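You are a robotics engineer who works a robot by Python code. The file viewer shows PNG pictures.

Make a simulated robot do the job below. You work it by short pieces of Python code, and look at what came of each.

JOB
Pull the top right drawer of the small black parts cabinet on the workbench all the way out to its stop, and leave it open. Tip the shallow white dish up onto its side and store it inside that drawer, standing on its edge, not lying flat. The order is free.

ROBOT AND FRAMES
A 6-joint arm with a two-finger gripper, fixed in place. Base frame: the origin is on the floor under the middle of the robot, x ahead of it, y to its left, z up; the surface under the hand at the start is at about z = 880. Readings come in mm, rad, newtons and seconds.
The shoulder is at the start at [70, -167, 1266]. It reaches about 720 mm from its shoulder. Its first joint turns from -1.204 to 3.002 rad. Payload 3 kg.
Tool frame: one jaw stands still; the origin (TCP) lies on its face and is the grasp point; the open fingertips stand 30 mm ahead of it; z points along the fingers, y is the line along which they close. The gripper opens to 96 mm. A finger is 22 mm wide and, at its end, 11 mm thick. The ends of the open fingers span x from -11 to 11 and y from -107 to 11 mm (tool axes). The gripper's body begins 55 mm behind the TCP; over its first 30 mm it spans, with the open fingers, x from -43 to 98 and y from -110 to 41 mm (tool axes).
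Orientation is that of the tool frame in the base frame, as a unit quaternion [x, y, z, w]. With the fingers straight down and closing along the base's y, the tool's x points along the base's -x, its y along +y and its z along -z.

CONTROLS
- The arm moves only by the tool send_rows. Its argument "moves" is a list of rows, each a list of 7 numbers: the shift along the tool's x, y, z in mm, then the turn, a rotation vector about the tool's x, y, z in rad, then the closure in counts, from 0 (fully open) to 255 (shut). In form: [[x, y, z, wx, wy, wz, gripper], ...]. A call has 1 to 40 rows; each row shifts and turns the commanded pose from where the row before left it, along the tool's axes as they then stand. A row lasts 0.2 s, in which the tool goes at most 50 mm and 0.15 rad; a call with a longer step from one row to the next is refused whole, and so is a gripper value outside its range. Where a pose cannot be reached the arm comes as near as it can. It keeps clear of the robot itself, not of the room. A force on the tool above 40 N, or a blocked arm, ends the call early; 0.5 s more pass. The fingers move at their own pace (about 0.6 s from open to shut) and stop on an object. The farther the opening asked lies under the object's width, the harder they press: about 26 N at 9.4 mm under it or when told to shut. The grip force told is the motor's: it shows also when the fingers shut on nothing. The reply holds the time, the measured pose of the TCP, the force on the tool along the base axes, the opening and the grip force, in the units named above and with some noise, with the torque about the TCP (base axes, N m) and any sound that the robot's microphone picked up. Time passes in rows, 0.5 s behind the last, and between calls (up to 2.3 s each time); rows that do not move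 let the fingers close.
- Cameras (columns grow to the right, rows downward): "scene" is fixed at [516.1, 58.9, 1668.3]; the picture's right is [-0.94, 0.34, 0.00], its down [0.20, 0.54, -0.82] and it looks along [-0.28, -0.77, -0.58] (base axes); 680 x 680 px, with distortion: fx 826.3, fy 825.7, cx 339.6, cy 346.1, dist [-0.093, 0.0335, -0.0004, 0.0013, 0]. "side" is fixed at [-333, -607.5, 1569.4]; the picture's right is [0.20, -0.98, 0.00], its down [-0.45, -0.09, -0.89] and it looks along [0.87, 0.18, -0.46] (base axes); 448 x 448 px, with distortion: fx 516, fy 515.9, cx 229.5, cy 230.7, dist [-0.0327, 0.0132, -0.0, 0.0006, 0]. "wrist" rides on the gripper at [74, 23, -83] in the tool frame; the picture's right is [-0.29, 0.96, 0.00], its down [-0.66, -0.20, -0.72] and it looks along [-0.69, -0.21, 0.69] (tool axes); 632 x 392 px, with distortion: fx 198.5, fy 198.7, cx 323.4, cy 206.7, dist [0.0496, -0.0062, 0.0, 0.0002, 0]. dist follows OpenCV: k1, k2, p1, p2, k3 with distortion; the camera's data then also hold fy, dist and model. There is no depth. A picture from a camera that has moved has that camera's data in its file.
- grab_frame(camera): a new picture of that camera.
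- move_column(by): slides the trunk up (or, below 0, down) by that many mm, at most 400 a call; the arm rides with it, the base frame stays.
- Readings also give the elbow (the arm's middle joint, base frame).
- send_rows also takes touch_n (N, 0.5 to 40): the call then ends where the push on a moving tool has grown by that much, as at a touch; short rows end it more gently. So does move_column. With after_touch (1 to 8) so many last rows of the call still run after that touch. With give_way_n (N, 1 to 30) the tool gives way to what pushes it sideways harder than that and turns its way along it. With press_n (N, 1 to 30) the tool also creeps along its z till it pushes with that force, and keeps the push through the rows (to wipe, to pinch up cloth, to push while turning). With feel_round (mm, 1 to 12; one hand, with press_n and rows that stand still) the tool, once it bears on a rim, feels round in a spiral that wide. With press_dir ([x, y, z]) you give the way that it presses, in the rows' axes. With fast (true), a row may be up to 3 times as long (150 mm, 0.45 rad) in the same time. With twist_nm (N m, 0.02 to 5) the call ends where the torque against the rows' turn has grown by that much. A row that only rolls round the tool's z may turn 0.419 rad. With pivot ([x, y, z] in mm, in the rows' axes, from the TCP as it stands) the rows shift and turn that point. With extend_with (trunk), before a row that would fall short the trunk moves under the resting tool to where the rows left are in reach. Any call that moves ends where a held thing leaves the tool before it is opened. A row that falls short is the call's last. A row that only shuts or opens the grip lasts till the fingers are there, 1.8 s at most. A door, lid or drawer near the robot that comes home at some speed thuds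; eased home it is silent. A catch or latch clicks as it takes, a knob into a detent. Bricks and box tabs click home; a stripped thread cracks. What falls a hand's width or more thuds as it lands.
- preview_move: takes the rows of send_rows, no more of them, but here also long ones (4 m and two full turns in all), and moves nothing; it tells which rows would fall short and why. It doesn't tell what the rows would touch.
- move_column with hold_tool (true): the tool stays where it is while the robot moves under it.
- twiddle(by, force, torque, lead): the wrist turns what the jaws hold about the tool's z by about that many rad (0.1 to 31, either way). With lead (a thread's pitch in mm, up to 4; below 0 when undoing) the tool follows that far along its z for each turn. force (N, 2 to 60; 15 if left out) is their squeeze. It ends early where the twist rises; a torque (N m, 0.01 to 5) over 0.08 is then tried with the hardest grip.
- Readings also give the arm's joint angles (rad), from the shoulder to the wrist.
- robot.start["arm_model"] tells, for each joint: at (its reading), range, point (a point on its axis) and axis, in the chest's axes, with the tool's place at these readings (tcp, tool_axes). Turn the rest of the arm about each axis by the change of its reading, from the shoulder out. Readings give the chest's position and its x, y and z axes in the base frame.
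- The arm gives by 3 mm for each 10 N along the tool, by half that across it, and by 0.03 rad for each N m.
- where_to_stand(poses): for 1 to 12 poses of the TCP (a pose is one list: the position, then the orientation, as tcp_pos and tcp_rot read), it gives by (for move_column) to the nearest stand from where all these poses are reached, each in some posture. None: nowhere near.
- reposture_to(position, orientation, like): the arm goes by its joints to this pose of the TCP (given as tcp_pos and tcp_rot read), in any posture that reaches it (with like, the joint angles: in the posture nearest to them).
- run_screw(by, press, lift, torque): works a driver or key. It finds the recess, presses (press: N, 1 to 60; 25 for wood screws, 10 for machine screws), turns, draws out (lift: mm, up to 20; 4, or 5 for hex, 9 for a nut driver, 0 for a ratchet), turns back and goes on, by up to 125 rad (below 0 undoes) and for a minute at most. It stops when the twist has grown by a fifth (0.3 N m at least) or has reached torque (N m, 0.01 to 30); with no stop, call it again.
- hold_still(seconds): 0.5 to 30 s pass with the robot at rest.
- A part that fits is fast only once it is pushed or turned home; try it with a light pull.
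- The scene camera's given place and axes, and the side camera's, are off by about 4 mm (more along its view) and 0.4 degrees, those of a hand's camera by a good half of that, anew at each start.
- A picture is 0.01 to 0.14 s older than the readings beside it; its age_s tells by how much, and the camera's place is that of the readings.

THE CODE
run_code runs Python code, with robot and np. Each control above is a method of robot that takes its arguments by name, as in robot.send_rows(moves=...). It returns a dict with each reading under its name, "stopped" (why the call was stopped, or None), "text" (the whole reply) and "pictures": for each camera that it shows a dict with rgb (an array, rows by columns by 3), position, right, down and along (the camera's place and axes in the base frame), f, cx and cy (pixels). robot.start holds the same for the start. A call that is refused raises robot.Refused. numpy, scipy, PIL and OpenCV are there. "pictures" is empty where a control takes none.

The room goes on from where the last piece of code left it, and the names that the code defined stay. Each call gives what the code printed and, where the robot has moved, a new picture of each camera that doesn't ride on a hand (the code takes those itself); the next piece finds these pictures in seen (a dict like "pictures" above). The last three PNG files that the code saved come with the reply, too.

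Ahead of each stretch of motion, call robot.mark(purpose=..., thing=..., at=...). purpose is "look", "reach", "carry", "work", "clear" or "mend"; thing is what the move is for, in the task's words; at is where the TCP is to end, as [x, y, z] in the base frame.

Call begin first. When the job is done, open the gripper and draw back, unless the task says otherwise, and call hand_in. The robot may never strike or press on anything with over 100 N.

Request:
begin()

```text
The code runs in /workdir/runs/start0.
t: 0.0
tcp_pos: [238.5, -337.6, 1338.1]
tcp_rot: [0.0, 1.0, -0.001, 0.001]
wrist_force: [-0.4, -0.3, 0.3]
torque: [0.0, 0.0, 0.01]
grip_width: 96.2
grip_force: 0.2
joint angles: [0.599, 2.429, 0.0, 2.025, 2.552, -1.805, 0.298]
elbow: [-20.0, -338.5, 1446.7]
trunk travel left (down, up): [-843.0, 97.0]
chest position: [-1.3, -2.7, 1265.9]
chest axes: [[1.0, 0.0, 0.0004], [0.0, 1.0, 0.0024], [-0.0004, -0.0024, 1.0]]
at 0 s; pictures: scene, side
```

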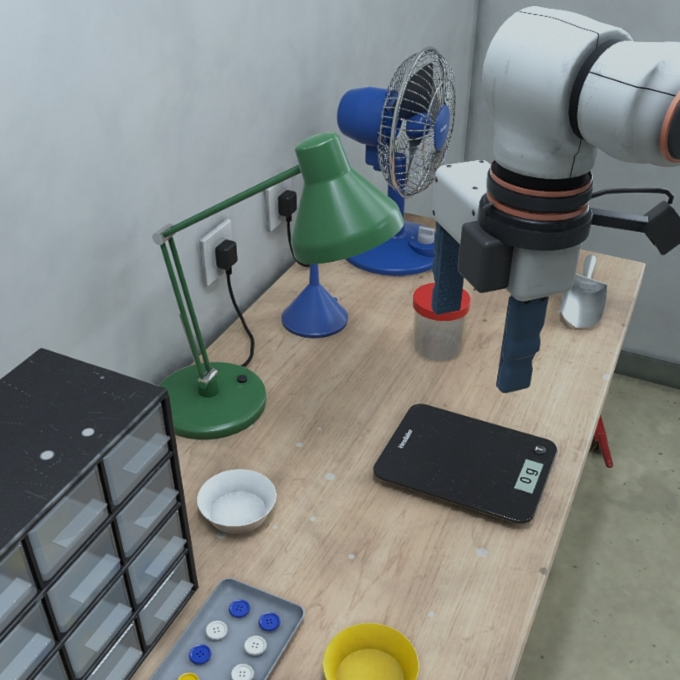

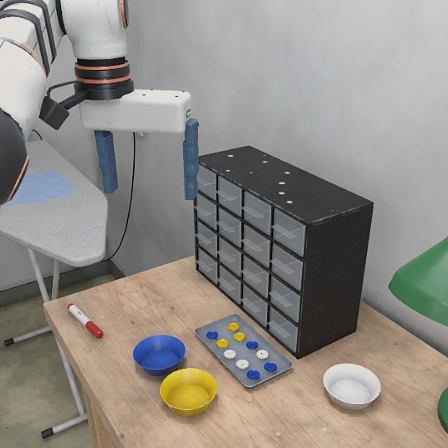

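```python
import numpy as np, cv2
from PIL import Image
s=robot.start
print(s.keys())
print(s['arm_model'])
for k,p in s['pictures'].items():
    print(k,{a:b for a,b in p.items() if a!='rgb'})
w=robot.grab_frame(camera='wrist')
print(w.keys()); print(w['text'])
W0=w['pictures']['wrist']
print({a:b for a,b in W0.items() if a!='rgb'})
def up(p,name,f=2,box=None):
    im=Image.fromarray(p['rgb'])
    if box: im=im.crop(box)
    im.resize((int(im.width*f),int(im.height*f)),Image.LANCZOS).save(name)
SC0=s['pictures']['scene']; SD0=s['pictures']['side']
up(W0,'w.png',2); up(SC0,'sc.png',2); up(SD0,'sd.png',3)
```

```text
dict_keys(['stopped', 'text', 't', 'tcp_pos', 'tcp_rot', 'wrist_force', 'torque', 'grip_width', 'grip_force', 'joint angles', 'elbow', 'trunk travel left (down, up)', 'chest position', 'chest axes', 'pictures', 'arm_model'])
{'at': [0.59865, 2.43002, 0.0, 2.02545, 2.55185, -1.80432, 0.29845], 'range': [[-1.15192, 2.96706], [-0.40143, 2.56563], [0.0, 0.0], [0.03491, 2.51327], [-2.86234, 2.86234], [-2.00713, 2.00713], [-3.00197, 3.00197]], 'point': [[70.6, -99.6, 0.2], [70.6, -163.9, 0.3], [37.0, -215.2, 49.7], [-18.6, -334.9, 180.6], [58.6, -327.0, 222.2], [240.6, -330.3, 263.4], [240.7, -330.6, 208.4]], 'axis': [[0.0, -1.0, 0.0024], [-0.8263, -0.0013, -0.5632], [0.0, 0.0, 0.0], [-0.3677, 0.7586, 0.5378], [0.9297, 0.2873, 0.2304], [0.2943, -0.9557, 0.0041], [0.0003, -0.0042, -1.0]], 'slides': [False, False, False, False, False, False, False], 'tcp': [240.7, -331.1, 73.4], 'tool_axes': [[-1.0, -0.0003, -0.0003], [-0.0003, 1.0, -0.0042], [0.0003, -0.0042, -1.0]]}
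scene {'position': array([ 516.1,   58.9, 1668.3]), 'right': array([-0.9405,  0.3399,  0.    ]), 'down': array([ 0.1968,  0.5445, -0.8154]), 'along': array([-0.2771, -0.7668, -0.5789]), 'f': 826.3, 'cx': 339.6, 'cy': 346.1, 'fy': 825.7, 'dist': array([-0.093 ,  0.0335, -0.0004,  0.0013,  0.    ]), 'model': 'radial', 'age_s': 0.027}
wrist {'position': array([ 165.2, -313.6, 1420.1]), 'right': array([0.2939, 0.9559, 0.002 ]), 'down': array([ 0.659 , -0.2042,  0.7239]), 'along': array([ 0.6924, -0.2114, -0.6899]), 'f': 198.5, 'cx': 323.4, 'cy': 206.7, 'fy': 198.7, 'dist': array([ 0.0496, -0.0062,  0.    ,  0.0002,  0.    ]), 'model': 'radial', 'age_s': 0.026}
side {'position': array([-333. , -607.5, 1569.4]), 'right': array([ 0.205 , -0.9788,  0.    ]), 'down': array([-0.4519, -0.0946, -0.8871]), 'along': array([ 0.8682,  0.1818, -0.4617]), 'f': 516.0, 'cx': 229.5, 'cy': 230.7, 'fy': 515.9, 'dist': array([-0.0327,  0.0132, -0.    ,  0.0006,  0.    ]), 'model': 'radial', 'age_s': 0.051}
dict_keys(['stopped', 'text', 'taken', 'pictures'])
taken
{'position': array([ 165.2, -313.6, 1420.1]), 'right': array([0.2939, 0.9559, 0.002 ]), 'down': array([ 0.659 , -0.2042,  0.7239]), 'along': array([ 0.6924, -0.2114, -0.6899]), 'f': 198.5, 'cx': 323.4, 'cy': 206.7, 'fy': 198.7, 'dist': array([ 0.0496, -0.0062,  0.    ,  0.0002,  0.    ]), 'model': 'radial', 'age_s': 0.026}
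at 0 s; pictures: w.png, sc.png, sd.png
```

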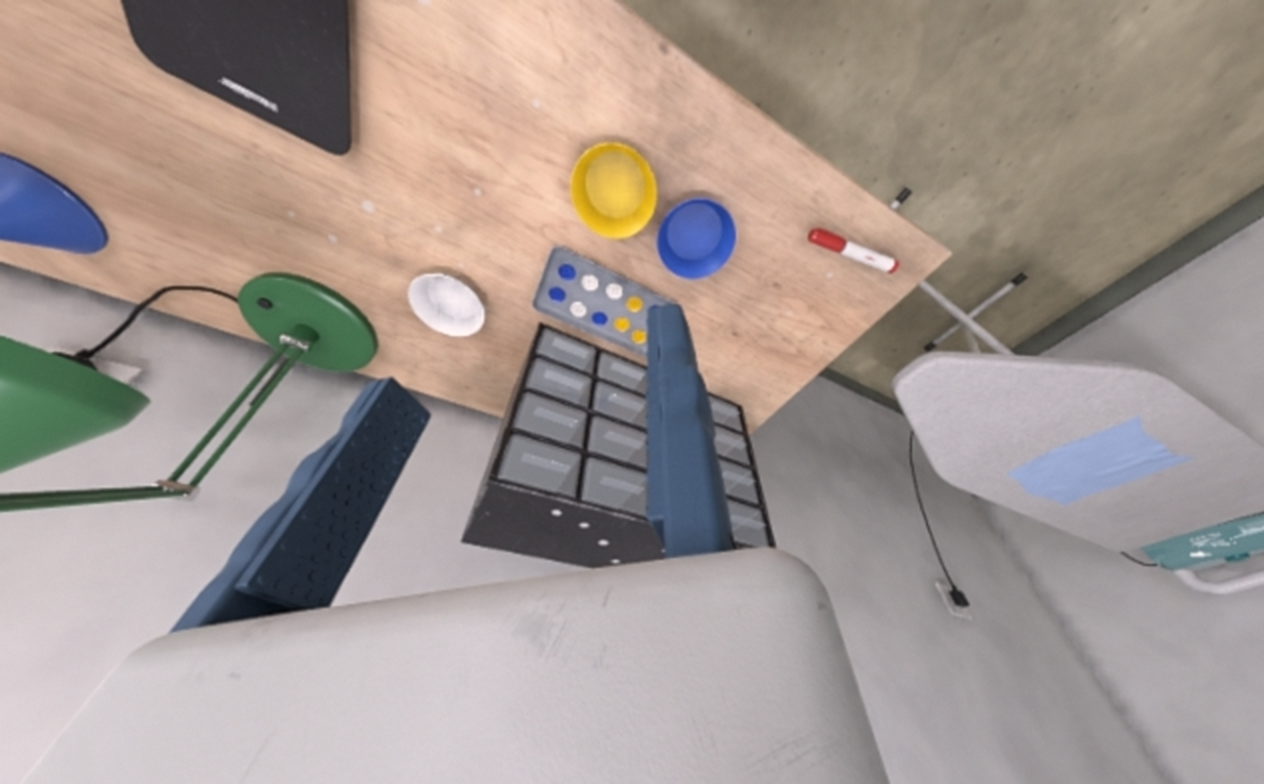

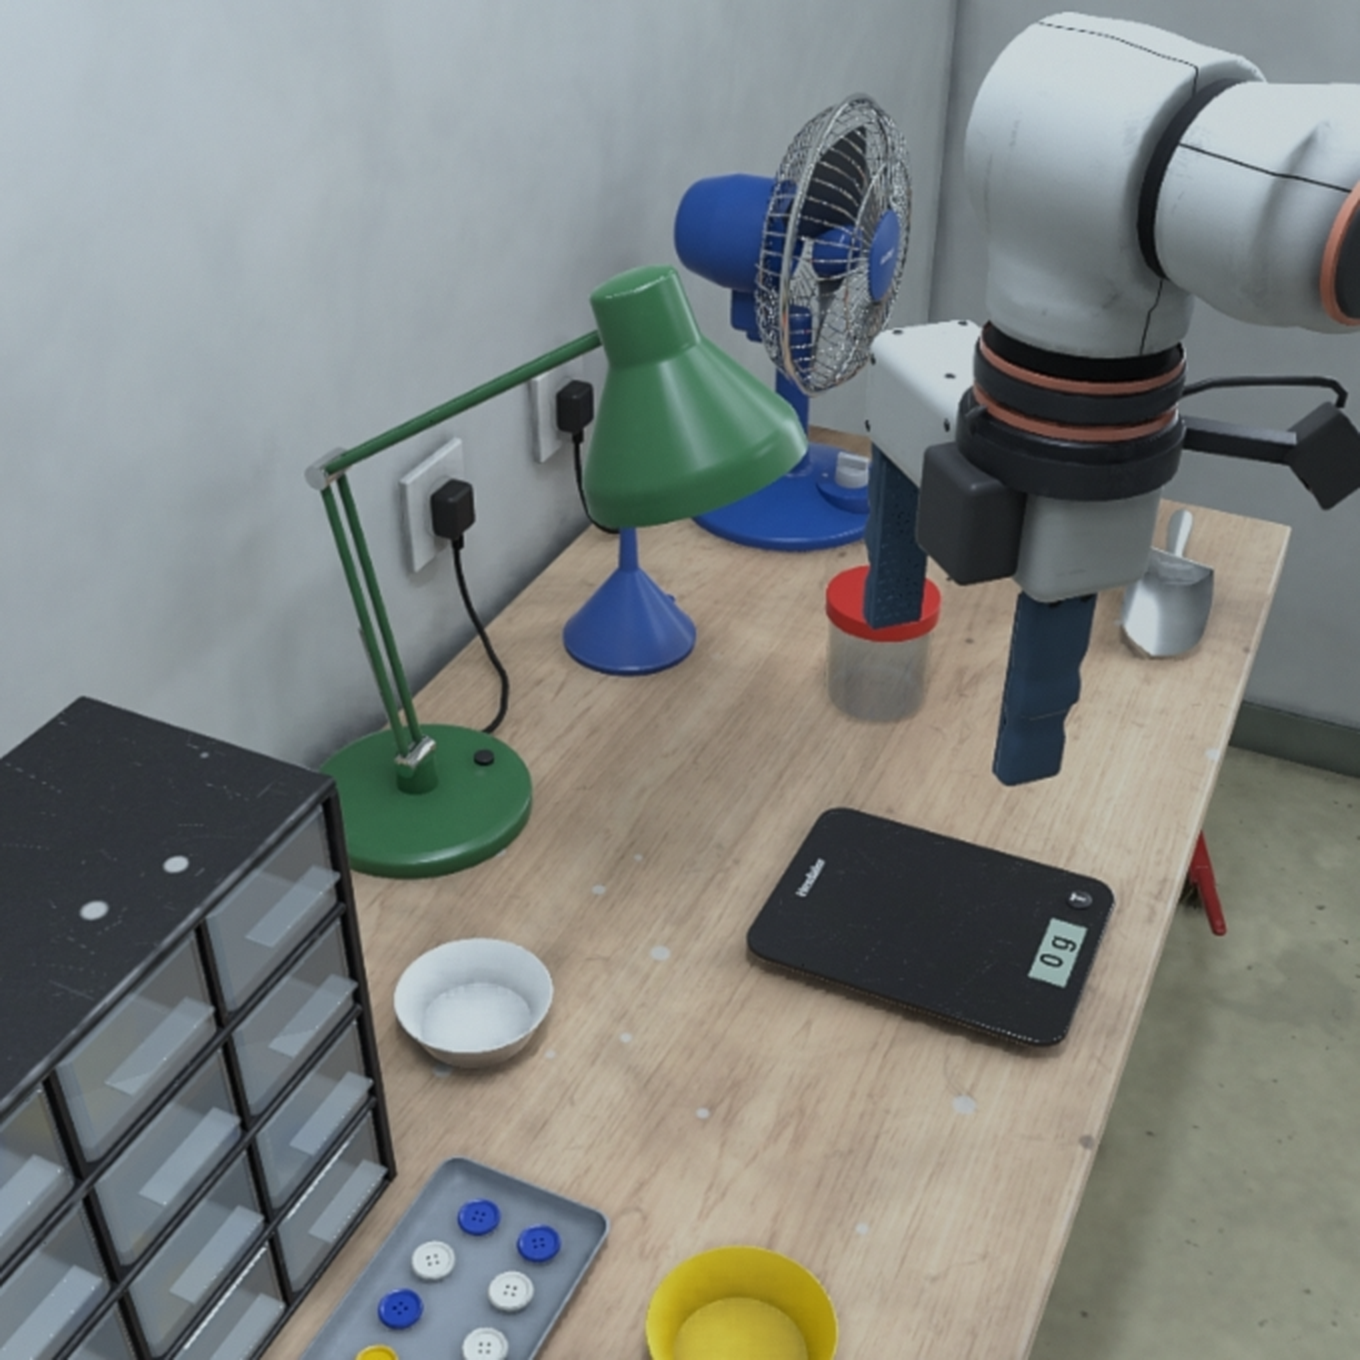

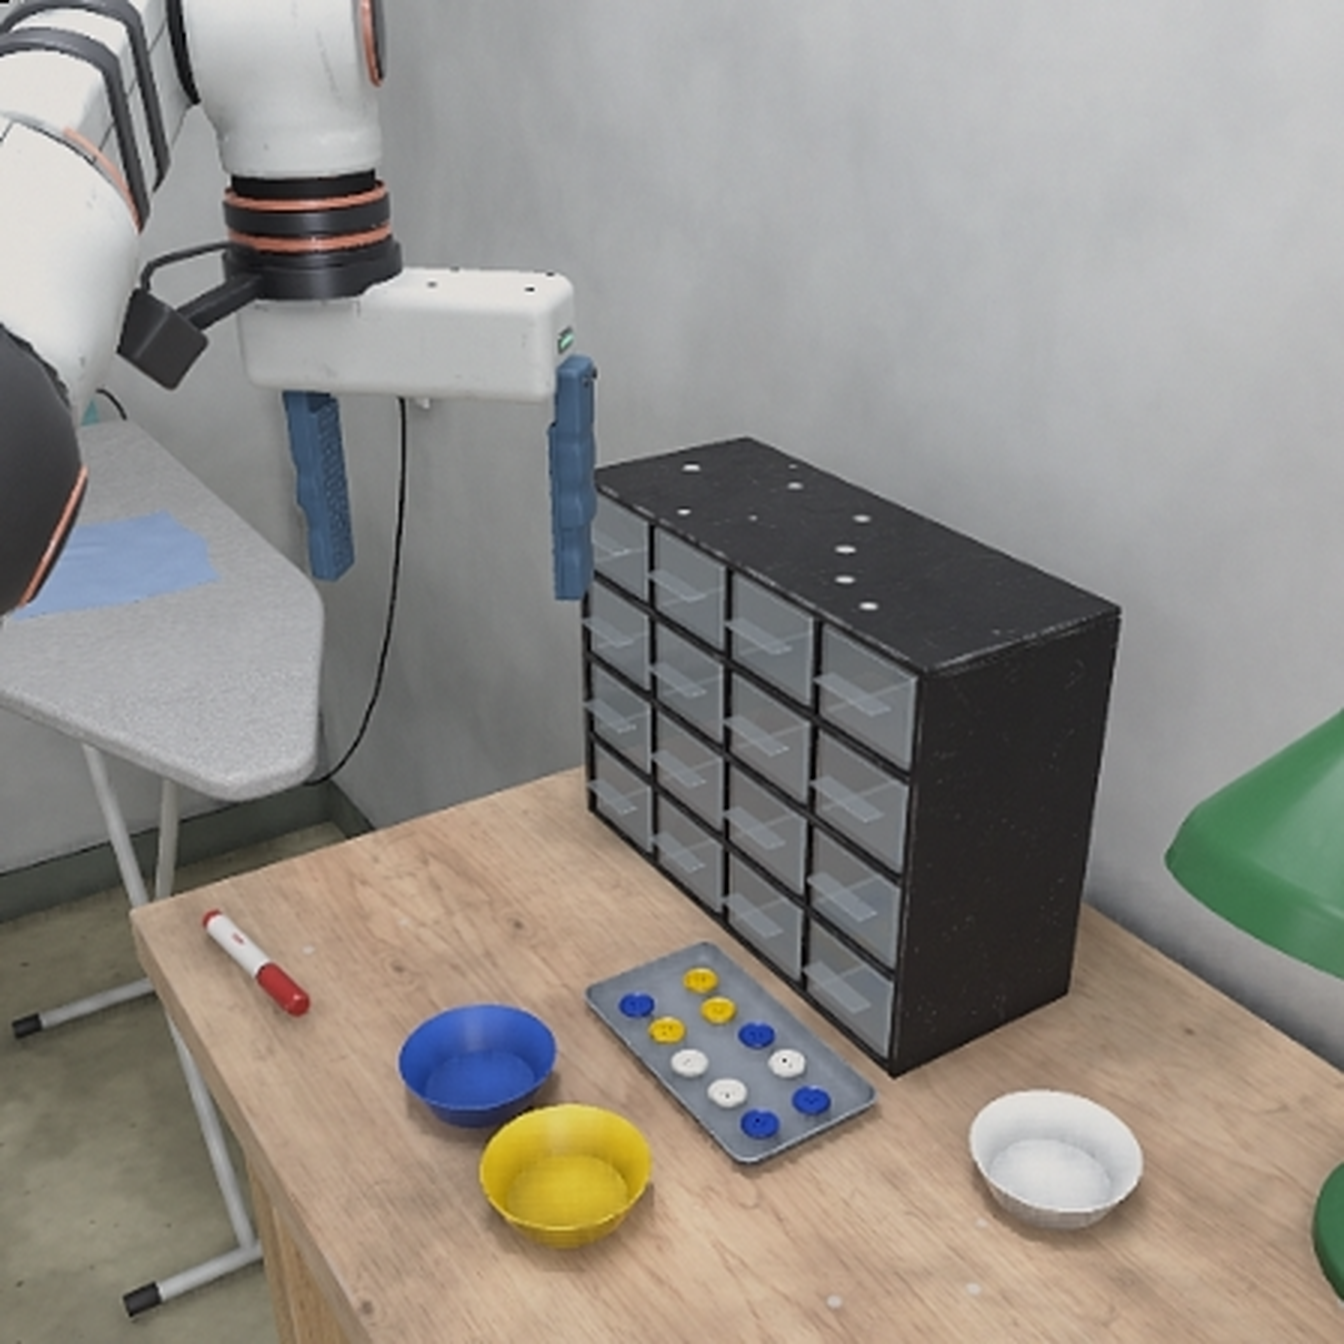

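```python
from scipy.spatial.transform import Rotation as Rot
from scipy.optimize import least_squares
from PIL import ImageDraw
def K(p): return np.array([[p['f'],0,p['cx']],[0,p['fy'],p['cy']],[0,0,1.]])
def RC(p): return np.array([p['right'],p['down'],p['along']])
def ray(p,uv):
    n=cv2.undistortPointsIter(np.array([[uv]],float),K(p),np.array(p['dist'],float),None,None,(cv2.TERM_CRITERIA_COUNT|cv2.TERM_CRITERIA_EPS,100,1e-9))[0,0]
    d=RC(p).T@np.array([n[0],n[1],1]); return np.array(p['position'],float),d/np.linalg.norm(d)
def proj(p,X):
    X=np.atleast_2d(np.array(X,float)); c=(X-p['position'])@RC(p).T
    return cv2.projectPoints(c,np.zeros(3),np.zeros(3),K(p),np.array(p['dist'],float))[0][:,0]
def onz(p,uv,z):
    o,d=ray(p,uv); return o+d*(z-o[2])/d[2]
def tri(*obs):
    A=np.zeros((3,3));b=np.zeros(3)
    for p,uv in obs:
        o,d=ray(p,uv);M=np.eye(3)-np.outer(d,d);A+=M;b+=M@o
    X=np.linalg.solve(A,b)
    return X.round(1),[ (proj(p,X)[0]-uv).round(1) for p,uv in obs]
def zoom(p,box,f,name,pts=None,step=10,lines=None,gain=None):
    im=Image.fromarray(p['rgb']).crop(box); 
    if gain:
        a=np.asarray(im).astype(float); a=np.clip((a-gain[0])/(gain[1]-gain[0])*255,0,255); im=Image.fromarray(a.astype('uint8'))
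    im=im.resize((im.width*f,im.height*f),Image.BICUBIC)
    d=ImageDraw.Draw(im)
    T=lambda u,v:((u-box[0]+.5)*f,(v-box[1]+.5)*f)
    for u in range(-(-box[0]//step)*step,box[2],step):
        x=T(u,0)[0]; d.line([x,0,x,8],fill='red'); d.text((x+2,8),str(u),fill='red')
    for v in range(-(-box[1]//step)*step,box[3],step):
        y=T(0,v)[1]; d.line([0,y,8,y],fill='red'); d.text((10,y-5),str(v),fill='red')
    if pts is not None:
        for u,v in pts:
            x,y=T(u,v); d.ellipse([x-2,y-2,x+2,y+2],outline='red')
    if lines is not None:
        for L in lines:
            d.line([T(*q) for q in proj(p,L)],fill=(255,0,0),width=1)
    im.save(name)
def avg(cam,n=8):
    ps=[robot.grab_frame(camera=cam)['pictures'][cam] for i in range(n)]
    p=dict(ps[-1]); p['rgb']=np.mean([q['rgb'].astype(float) for q in ps],0).round().astype('uint8'); return p
SC0=avg('scene');SD0=avg('side');W0=avg('wrist')
zoom(SC0,(70,370,300,620),5,'a.png'); zoom(SD0,(250,185,390,420),6,'b.png'); zoom(W0,(190,120,340,290),7,'c.png')
```

```text
at 0 s; pictures: a.png, b.png, c.png
```

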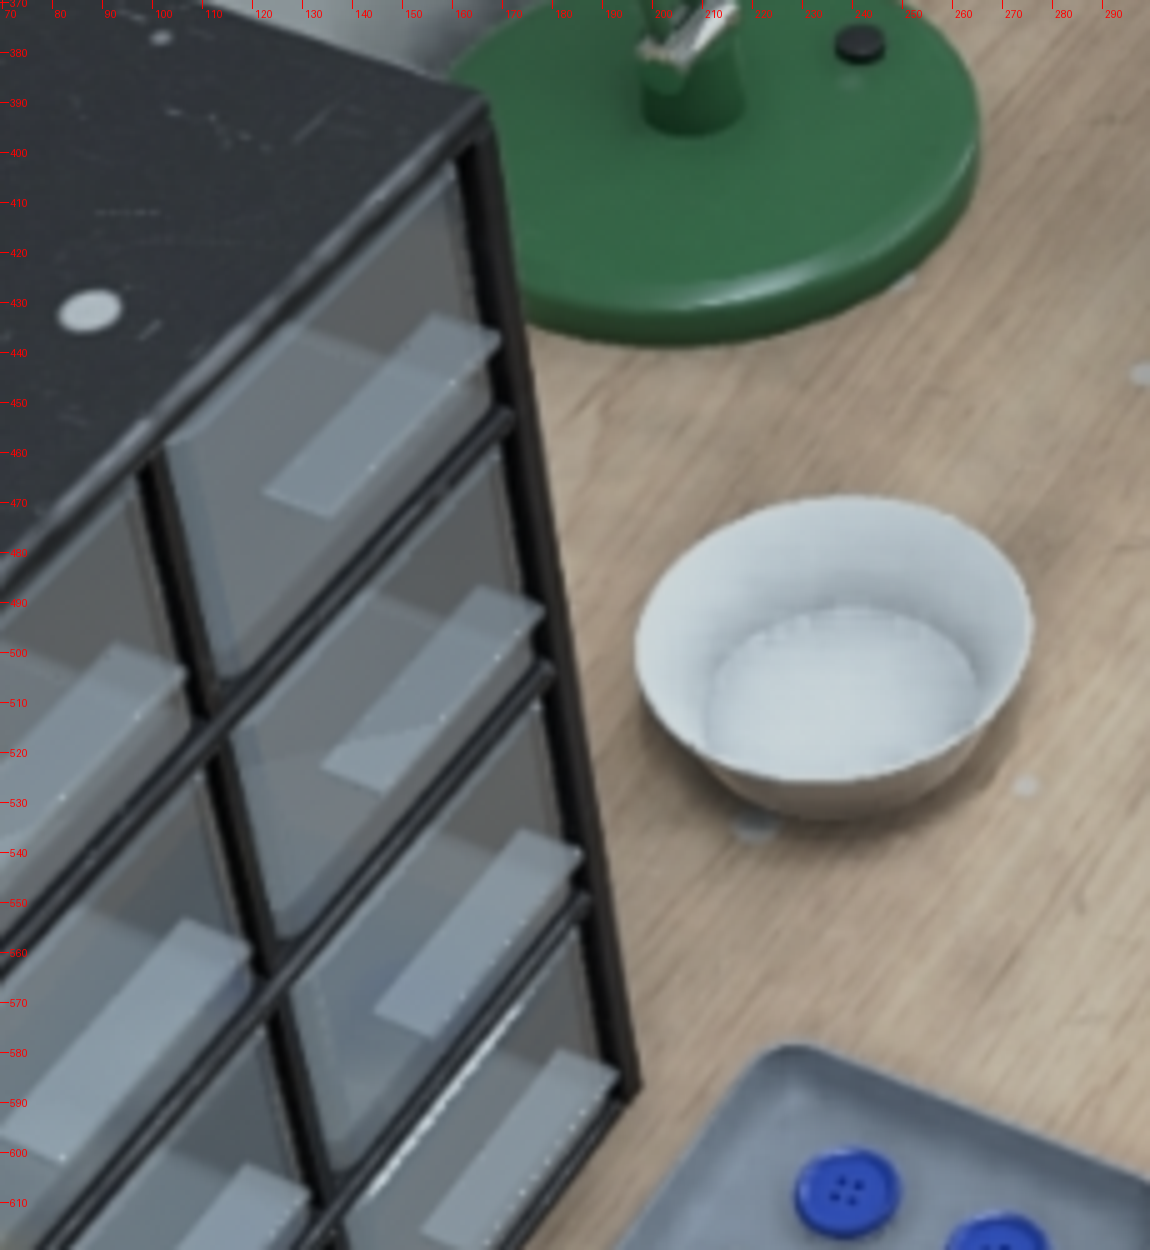

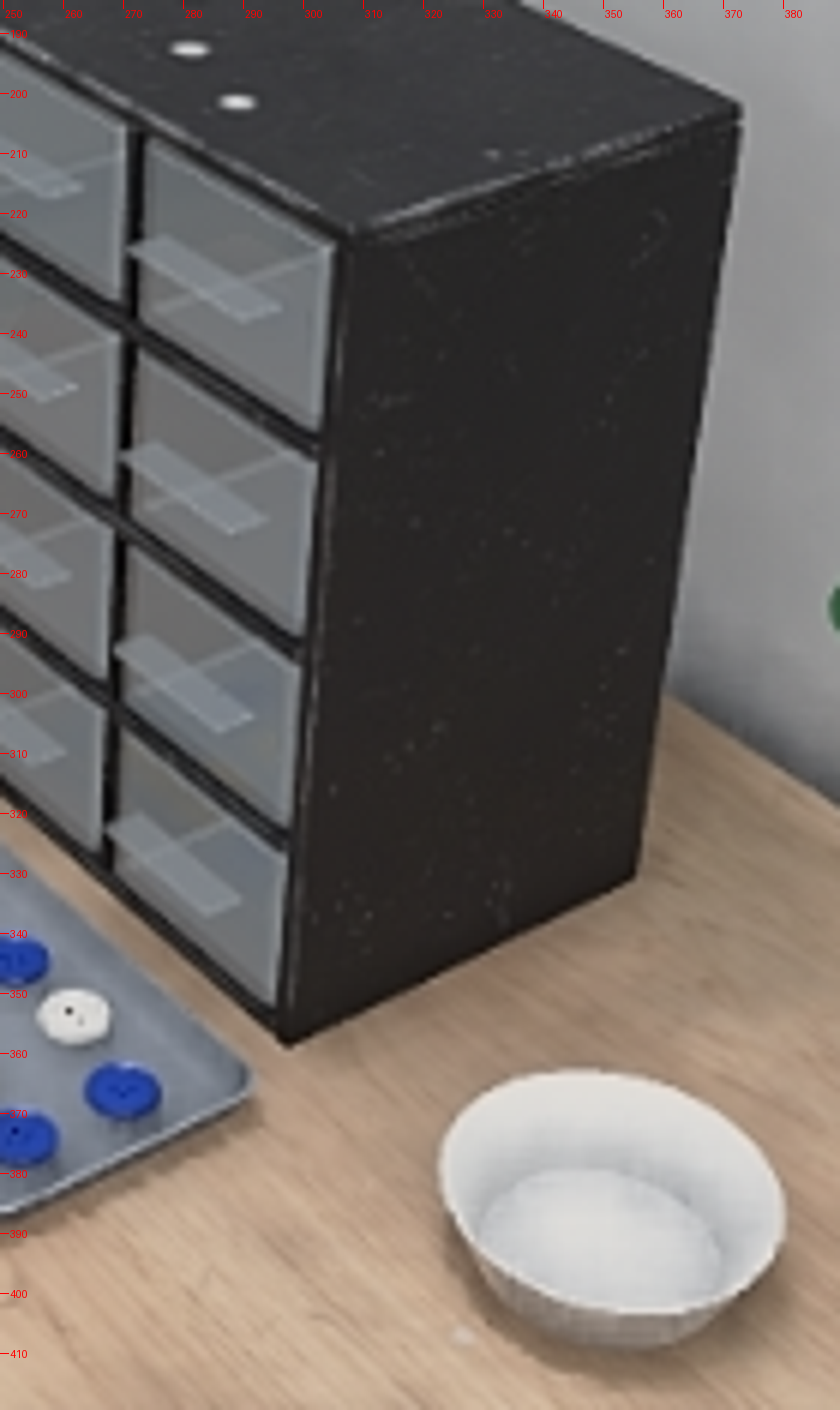

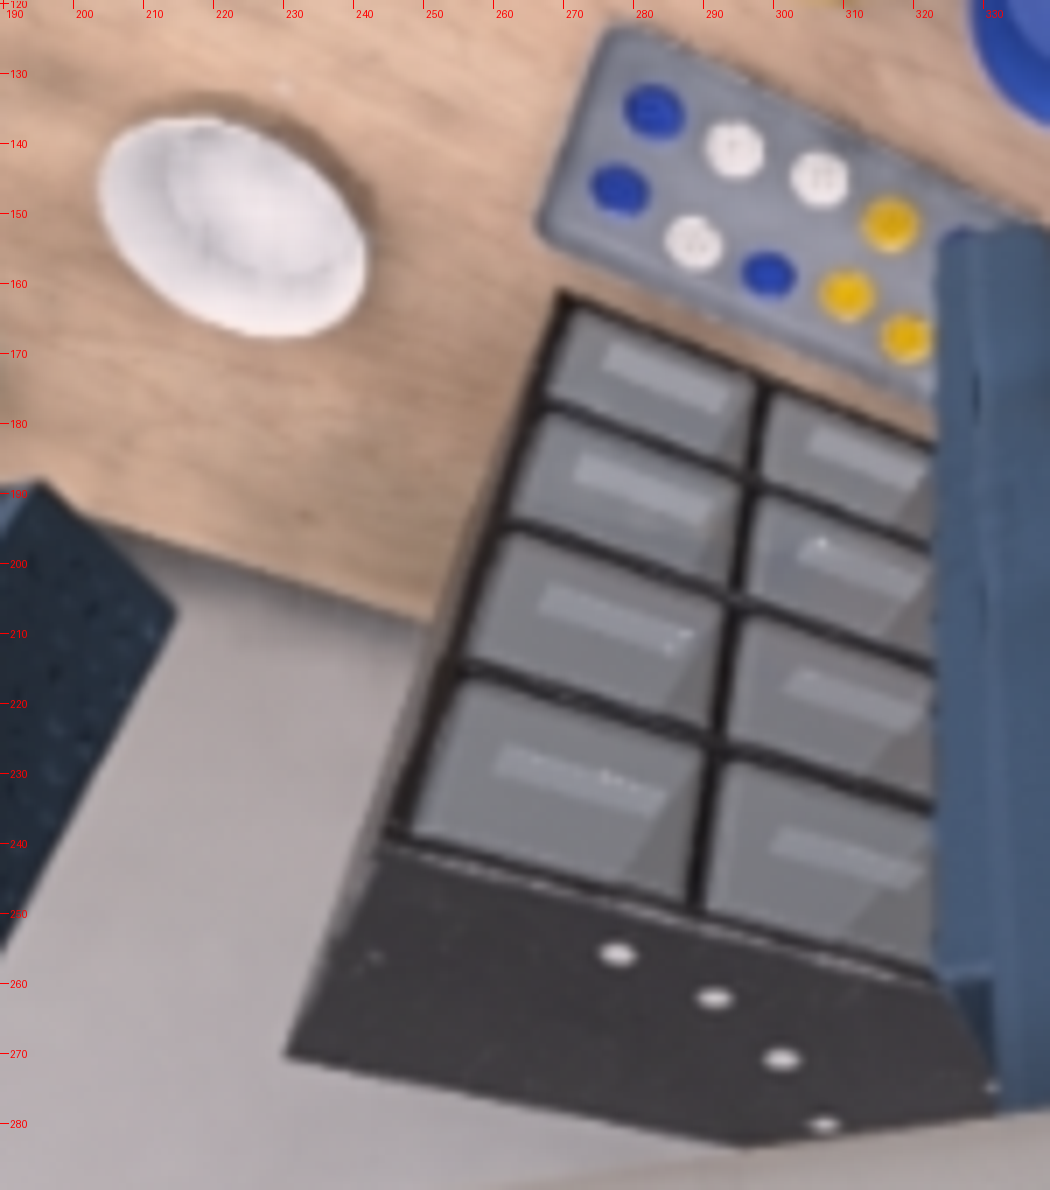

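```python
A=lambda x,y:(70+x/5-.5,370+y/5-.5)
B=lambda x,y:(250+x/6-.5,185+y/6-.5)
C=lambda x,y:(190+x/7-.5,120+y/7-.5)
def cent(p,uv,r=5,sign=1):
    g=p['rgb'].astype(float); u,v=int(round(uv[0])),int(round(uv[1]))
    P=g[v-r:v+r+1,u-r:u+r+1]; bg=np.median(np.concatenate([P[0],P[-1],P[:,0],P[:,-1]]),0)
    d=np.linalg.norm(P-bg,axis=2); d=np.clip(d-0.4*d.max(),0,None); yy,xx=np.mgrid[-r:r+1,-r:r+1]
    return (u+(d*xx).sum()/d.sum(),v+(d*yy).sum()/d.sum())
obs={
'spot1':dict(sc=A(90,311),sd=B(237,102),w=C(618,954)),
'spot2':dict(sc=cent(SC0,(46.5,455),10),sd=B(189,49),w=C(714,998)),
'spot0':dict(sc=A(161,37),sd=B(493,154),w=C(375,957)),
'topFR':dict(sc=A(486,93),sd=B(349,229),w=C(379,847)),
'topBR':dict(sc=(41,348),sd=B(742,103),w=C(285,1056)),
'botFR':dict(sc=A(640,1092),sd=B(288,1048),w=C(561,288)),
'btn1':dict(sc=A(847,1190),sd=B(123,1089),w=C(620,190)),
'btn2':dict(sc=(269,621),sd=B(20,1135),w=C(654,112)),
'btn3':dict(sc=(216,629.5),sd=B(74,1015),w=C(693,243)),
'tspot':dict(sc=A(1026,786),sd=None,w=None),
'tspot2':dict(sc=A(756,828),sd=B(464,1336),w=None),
'hRo':dict(sc=A(500,335),sd=B(245,321),w=C(502,744)),
'hLo':dict(sc=A(329,516),sd=B(128,251),w=C(668,792)),
'hRi':dict(sc=A(436,314),sd=B(282,307),w=C(492,769)),
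'hLi':dict(sc=A(264,491),sd=B(166,235),w=C(652,815)),
'spot3':dict(sd=cent(SD0,(281.3,182.6),5),w=C(781,1059)),
'spot4':dict(sd=cent(SD0,(287,172.4),5),w=C(823,1125)),
'ts3':dict(sc=cent(SC0,(329.7,476.3),8),w=cent(W0,(183.5,103),5)),
'ts4':dict(sc=cent(SC0,(351,556.3),6),w=cent(W0,(238.3,95.5),4),sd=cent(SD0,(278,433.6),5)),
'ts5':dict(sc=cent(SC0,(313,518.5),5),sd=cent(SD0,(324,429.3),4)),
}
cams=dict(sc=SC0,sd=SD0,w=W0)
for k,o in obs.items():
    L=[(cams[c],np.array(uv)) for c,uv in o.items() if uv is not None]
    if len(L)>1: print(k,*tri(*L))
```

```text
spot1 [ 539.  -539.2 1178.6] [array([2.2, 1.1]), array([ 1.3, -0. ]), array([0.8, 0.6])]
spot2 [ 576.6 -520.2 1178.8] [array([2.3, 1. ]), array([ 1.3, -0. ]), array([0.8, 0.5])]
spot0 [ 516.8 -617.6 1178.5] [array([2.4, 1. ]), array([1.4, 0.1]), array([1. , 0.8])]
topFR [ 459.5 -579.2 1178.2] [array([2.3, 0.7]), array([ 1.4, -0.1]), array([1. , 0.5])]
topBR [ 571.3 -691.4 1177.3] [array([2.1, 0.7]), array([1.2, 0.4]), array([0.9, 0.8])]
botFR [ 460.5 -580.4  876.8] [array([2.3, 0.8]), array([1.1, 0.1]), array([0.6, 0.7])]
btn1 [ 421.7 -530.7  884. ] [array([3. , 1.2]), array([1.1, 0.3]), array([0.5, 1.2])]
btn2 [ 394.3 -501.9  884. ] [array([3., 1.]), array([1. , 0.4]), array([0.5, 1.2])]
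btn3 [ 453.3 -510.7  884.2] [array([3. , 0.8]), array([1.3, 0.3]), array([0.7, 0.9])]
tspot2 [ 403.2 -657.6  843.1] [array([12.5, 12.7]), array([ 9.1, -8.2])]
hRo [ 466.3 -551.  1141.4] [array([2.5, 1.2]), array([1.2, 0.2]), array([0.7, 0.9])]
hLo [ 505.3 -511.4 1141.4] [array([2.4, 1.8]), array([ 1.2, -0.2]), array([0.5, 0.7])]
hRi [ 477.  -560.7 1141.6] [array([2.5, 1.3]), array([1.2, 0.2]), array([0.7, 0.9])]
hLi [ 515.6 -521.7 1142.2] [array([2.4, 1.4]), array([1.2, 0.2]), array([0.6, 0.9])]
spot3 [ 618.4 -513.4 1181.8] [array([0., 0.]), array([-0.,  0.])]
spot4 [ 675.4 -517.9 1182.6] [array([0., 0.]), array([0., 0.])]
ts3 [ 249.4 -714.6  865.7] [array([1.1, 1.5]), array([-0.6,  0.9])]
ts4 [ 270.6 -565.2  876.5] [array([3.4, 0.7]), array([0.9, 1.6]), array([1.4, 0.2])]
ts5 [ 298.9 -639.3  876.6] [array([1.3, 1.4]), array([ 1.1, -0.9])]
at 0 s; pictures: none, as the robot has not moved
```

```python
def pose(r): return np.array(r['tcp_pos'],float),Rot.from_quat(r['tcp_rot']).as_matrix()
P0,R0=pose(s)
def boxl(lo,hi):
    L=[]
    import itertools
    for ax in range(3):
        o=[i for i in range(3) if i!=ax]
        for a,b in itertools.product((0,1),(0,1)):
            p=np.zeros((2,3)); p[:,ax]=[lo[ax],hi[ax]]; p[:,o[0]]=(lo,hi)[a][o[0]]; p[:,o[1]]=(lo,hi)[b][o[1]]
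            L.append(np.linspace(p[0],p[1],8))
    return L
def fingers(P,R,g): return [l@R.T+P for l in boxl((-11,0,0),(11,11,30))+boxl((-11,-g-11,0),(11,-g,30))]
zoom(SC0,(420,250,570,410),7,'a.png',lines=fingers(P0,R0,96)); zoom(SD0,(85,120,215,215),9,'b.png',lines=fingers(P0,R0,96)); zoom(W0,(140,130,380,290),5,'c.png',lines=fingers(P0,R0,96))
```

```text
at 0 s; pictures: a.png, b.png, c.png
```

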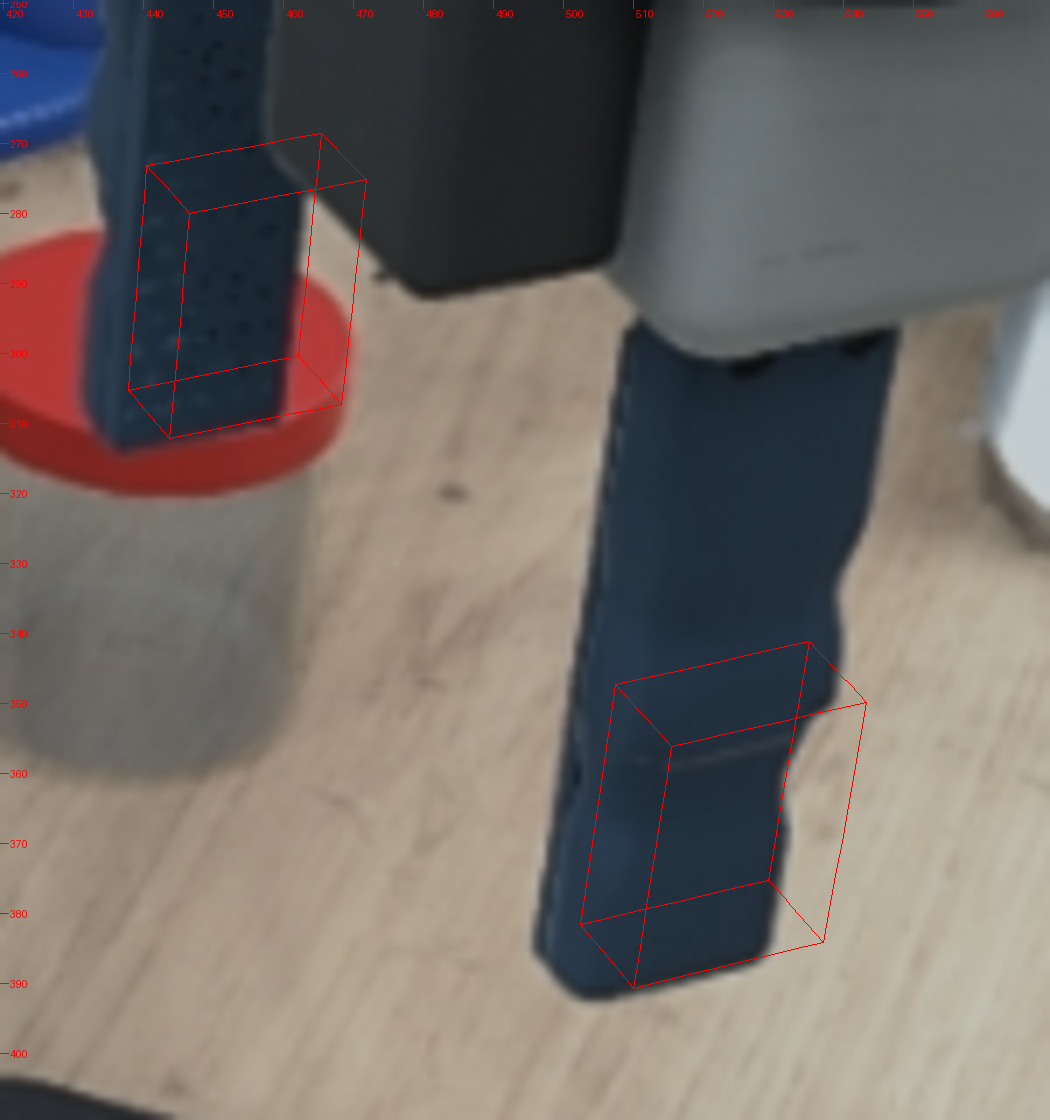

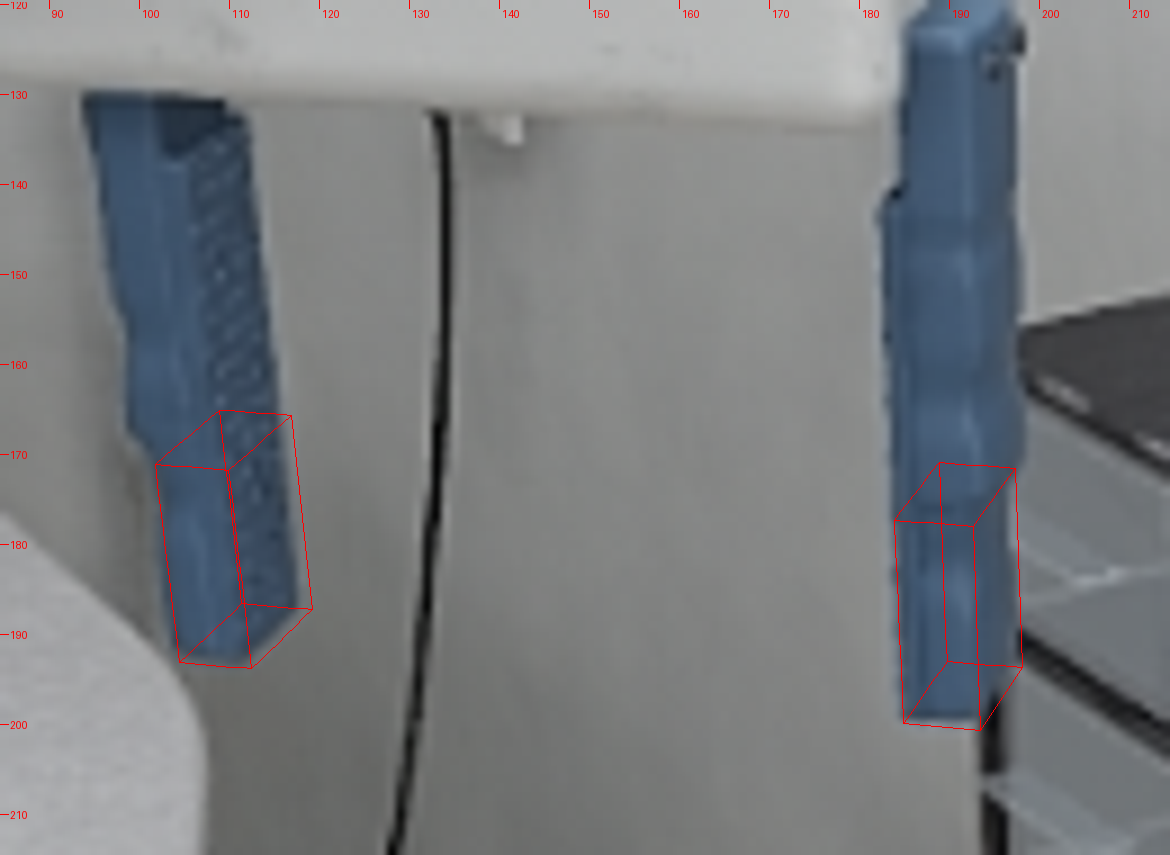

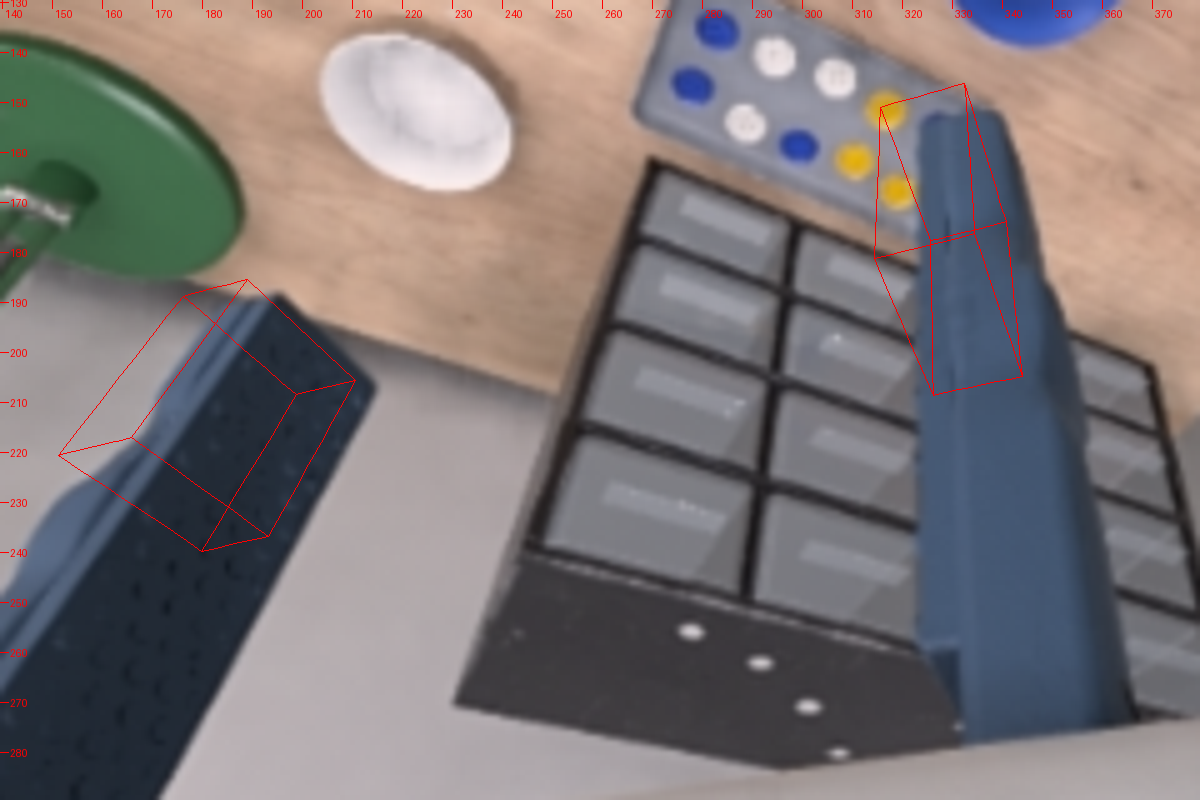

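```python
obs.pop('tspot2'); obs['tspot']['sd']=B(464,1336)
tool=lambda q,P=P0,R=R0: R@np.array(q,float)+P
known=[('sc',tool((0,5.5,30)),proj(SC0,tool((0,5.5,30)))[0]+(-7.5,2.4),.6),
('sc',tool((0,-96,30)),proj(SC0,tool((0,-96,30)))[0]+(-7.5,2.3),.6),
('sd',tool((0,5.5,30)),proj(SD0,tool((0,5.5,30)))[0]+(-1.0,-.6),.5),
('sd',tool((0,-101,30)),proj(SD0,tool((0,-101,30)))[0]+(-.8,-.6),.5),
('w',tool((10.5,-96,30)),np.array((140+279/5-.5,130+293/5-.5)),1),
('w',tool((-10.5,-96,30)),np.array((140+378/5-.5,130+385/5-.5)),1),
('w',tool((10.5,0,30)),np.array((140+921/5-.5,130+116/5-.5)),1.2)]
def adj(p,x):
    q=dict(p); Rm=RC(p); Rn=Rot.from_rotvec(x[3:]).as_matrix()@Rm
    q['position']=np.array(p['position'])+Rm.T@x[:3]; q['right'],q['down'],q['along']=Rn; return q
names=[k for k,o in obs.items() if sum(v is not None for v in o.values())>1]
X0=np.array([tri(*[(cams[c],np.array(uv)) for c,uv in obs[k].items() if uv is not None])[0] for k in names])
cn=['sc','sd','w']
def res(x):
    cs={c:adj(cams[c],x[6*i:6*i+6]) for i,c in enumerate(cn)}; X=x[18:].reshape(-1,3); r=[]
    for i,c in enumerate(cn):
        k=.6 if c=='w' else 1
        r+=list(x[6*i:6*i+3]/(np.array([3,3,5])*k))+list(x[6*i+3:6*i+6]/(.005*k))
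    for k,Xk in zip(names,X):
        for c,uv in obs[k].items():
            if uv is not None: r+=list((proj(cs[c],Xk)[0]-uv)/.35)
    for c,Xk,uv,sg in known: r+=list((proj(cs[c],Xk)[0]-uv)/sg)
    zt=np.array([X[names.index(k),2] for k in ('tspot','ts3','ts4','ts5','botFR')]); r+=list((zt-zt.mean())/.5)
    zt=np.array([X[names.index(k),2] for k in ('spot0','spot1','spot2','spot3','spot4')]); r+=list((zt-zt.mean())/.3)
    return np.array(r)
sol=least_squares(res,np.r_[np.zeros(18),X0.ravel()],loss='soft_l1',x_scale='jac')
cal={c:sol.x[6*i:6*i+6] for i,c in enumerate(cn)}; print(cal,sol.cost)
XX=dict(zip(names,sol.x[18:].reshape(-1,3)))
for k in names: print(k,XX[k].round(1))
SC,SD,W=adj(SC0,cal['sc']),adj(SD0,cal['sd']),adj(W0,cal['w'])
print(sol.fun[-24:].round(1))
```

```text
{'sc': array([ 2.01937091e+00, -1.02335024e+00,  3.35046145e+00, -1.13359661e-03,
       -6.80021579e-03,  3.85156026e-05]), 'sd': array([-1.18171787e+00, -3.43578818e-01, -2.49456289e+00,  2.26581079e-03,
       -4.36559830e-03, -1.72251874e-03]), 'w': array([-3.69635401e+00, -8.36142559e-01, -7.64400472e-01,  2.79609798e-04,
       -1.42135880e-03,  6.75109521e-04])} 12.295736477625969
spot1 [ 532.3 -540.9 1179.7]
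spot2 [ 569.8 -522.  1179.7]
spot0 [ 510.1 -618.8 1179.7]
topFR [ 453.1 -580.4 1179.4]
topBR [ 564.  -692.3 1178.3]
botFR [ 453.5 -581.5  879.4]
btn1 [ 415.4 -532.3  886.8]
btn2 [ 388.3 -503.4  886.7]
btn3 [ 447.  -512.1  886.8]
tspot [ 340.1 -643.   879.4]
hRo [ 459.9 -552.4 1143. ]
hLo [ 498.8 -513.4 1143.1]
hRi [ 470.5 -562.2 1143.2]
hLi [ 509.1 -523.4 1143.7]
spot3 [ 619.9 -517.1 1179.8]
spot4 [ 678.5 -521.9 1179.8]
ts3 [ 244.3 -704.8  879.5]
ts4 [ 265.1 -566.   879.3]
ts5 [ 290.5 -640.2  879.4]
[-0.2  0.3 -0.2 -0.4 -0.2  0.  -0.9 -0.2 -0.2 -1.1 -0.1 -0.3 -1.8  0.4
 -0.   0.3 -0.2  0.  -0.  -0.  -0.1 -0.1  0.   0.1]
at 0 s; pictures: none, as the robot has not moved
```

```python
ZT=879.6
rimsc=[A(*q) for q in [(636,655),(660,580),(720,527),(850,494),(950,515),(1010,565),(1033,625),(1010,695),(940,755),(820,781),(720,761),(660,715)]]
rimsd=[B(*q) for q in [(438,1168),(460,1115),(520,1078),(580,1069),(680,1090),(750,1140),(786,1210),(760,1275),(700,1307),(645,1313),(540,1290),(470,1238)]]
rimw=[C(*q) for q in [(97,185),(120,137),(190,117),(270,137),(340,195),(368,265),(345,318),(280,338),(190,315),(125,260)]]
def circ(c,r,n=200):
    t=np.linspace(0,2*np.pi,n); return np.c_[c[0]+r*np.cos(t),c[1]+r*np.sin(t),np.full(n,c[2])]
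def rr(x):
    r=[]
    for p,L in ((SC,rimsc),(SD,rimsd),(W,rimw)):
        for uv in L: r.append(np.linalg.norm(onz(p,uv,x[2])[:2]-x[:2])-x[3])
    return r
d=least_squares(rr,[400,-660,910,45]); print(d.x,d.fun.round(1))
DC=d.x
# cabinet frame: origin front right corner; a along front to the left, n outward
u1=XX['topBR']-XX['topFR']; print(np.degrees(np.arctan2(u1[1],u1[0])),np.linalg.norm(u1))
for p,uv,z in ((SD,(195.3,269.5),ZT),(SD,(249,145.3),1179.6),(W,(370.3,202.3),ZT),(SD,B(636,878),ZT)):
    X=onz(p,uv,z); print(X.round(1), np.degrees(np.arctan2(*(X-XX['botFR'])[1::-1])))
a_=np.array([1,1,0])/2**.5; n_=np.array([-1,1,0])/2**.5; z_=np.array([0,0,1.]); O=np.array([453.2,-581,0])
CF=np.c_[a_,n_,z_]
toC=lambda X:(np.array(X)-O)@CF; frC=lambda q:np.array(q,float)@CF.T+O
def onn(p,uv,nn=0):
    o,d=ray(p,uv); return toC(o+d*(nn-(o-O)@n_)/(d@n_))
for k in ('hRo','hLo','hRi','hLi'): print(k,toC(XX[k]).round(1))
for q in [(146,138),(335,247),(321,432),(139,318)]: print(onn(SD,B(*q)).round(1))
for q in [(163,440),(452,165),(497,402),(221,682)]: print(onn(SC,A(*q)).round(1))
print('dish',toC(DC[:3]))
L=[circ(DC[:3],DC[3]),circ([DC[0],DC[1],ZT],35),circ([DC[0],DC[1],ZT+2],33)]
zoom(SC,(185,455,290,545),10,'a.png',lines=L); zoom(SD,(310,350,395,420),12,'b.png',lines=L)
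```

```text
[ 377.78493826 -681.75420068  909.86905908   50.36410306] [-0.3 -0.   0.4  0.3 -0.1 -0.8 -0.1  0.1  0.6 -0.4 -0.6 -0.7  0.1 -0.7
 -0.7 -0.3  0.  -0.6  0.2  0.  -0.1 -0.4 -0.3 -0.6 -0.1 -0.1 -0.   1.3
  1.   0.9  0.6  0.2  1.   0.3]
-45.269375407089335 157.56733832538865
[ 734.2 -300.2  879.6] 45.065586702834324
[ 838.8 -414.5 1179.6] 23.43763514933309
[ 735.8 -301.7  879.6] 44.74082800297151
[ 565.4 -694.5  879.6] -45.25011672583963
hRo [  25.    15.5 1143. ]
hLo [  80.    15.6 1143.1]
hRi [2.5500e+01 1.1000e+00 1.1432e+03]
hLi [  80.2    1.2 1143.7]
[  93.4   -0.  1171. ]
[   6.   -0. 1171.]
[   5.9   -0.  1110.1]
[  92.9   -0.  1108.9]
[ 100.6   -0.  1173. ]
[  12.8    0.  1170.5]
[  10.8   -0.  1107.9]
[  99.9    0.  1111.9]
dish [-124.57048009  -17.91747697  909.86905908]
at 0 s; pictures: a.png, b.png
```

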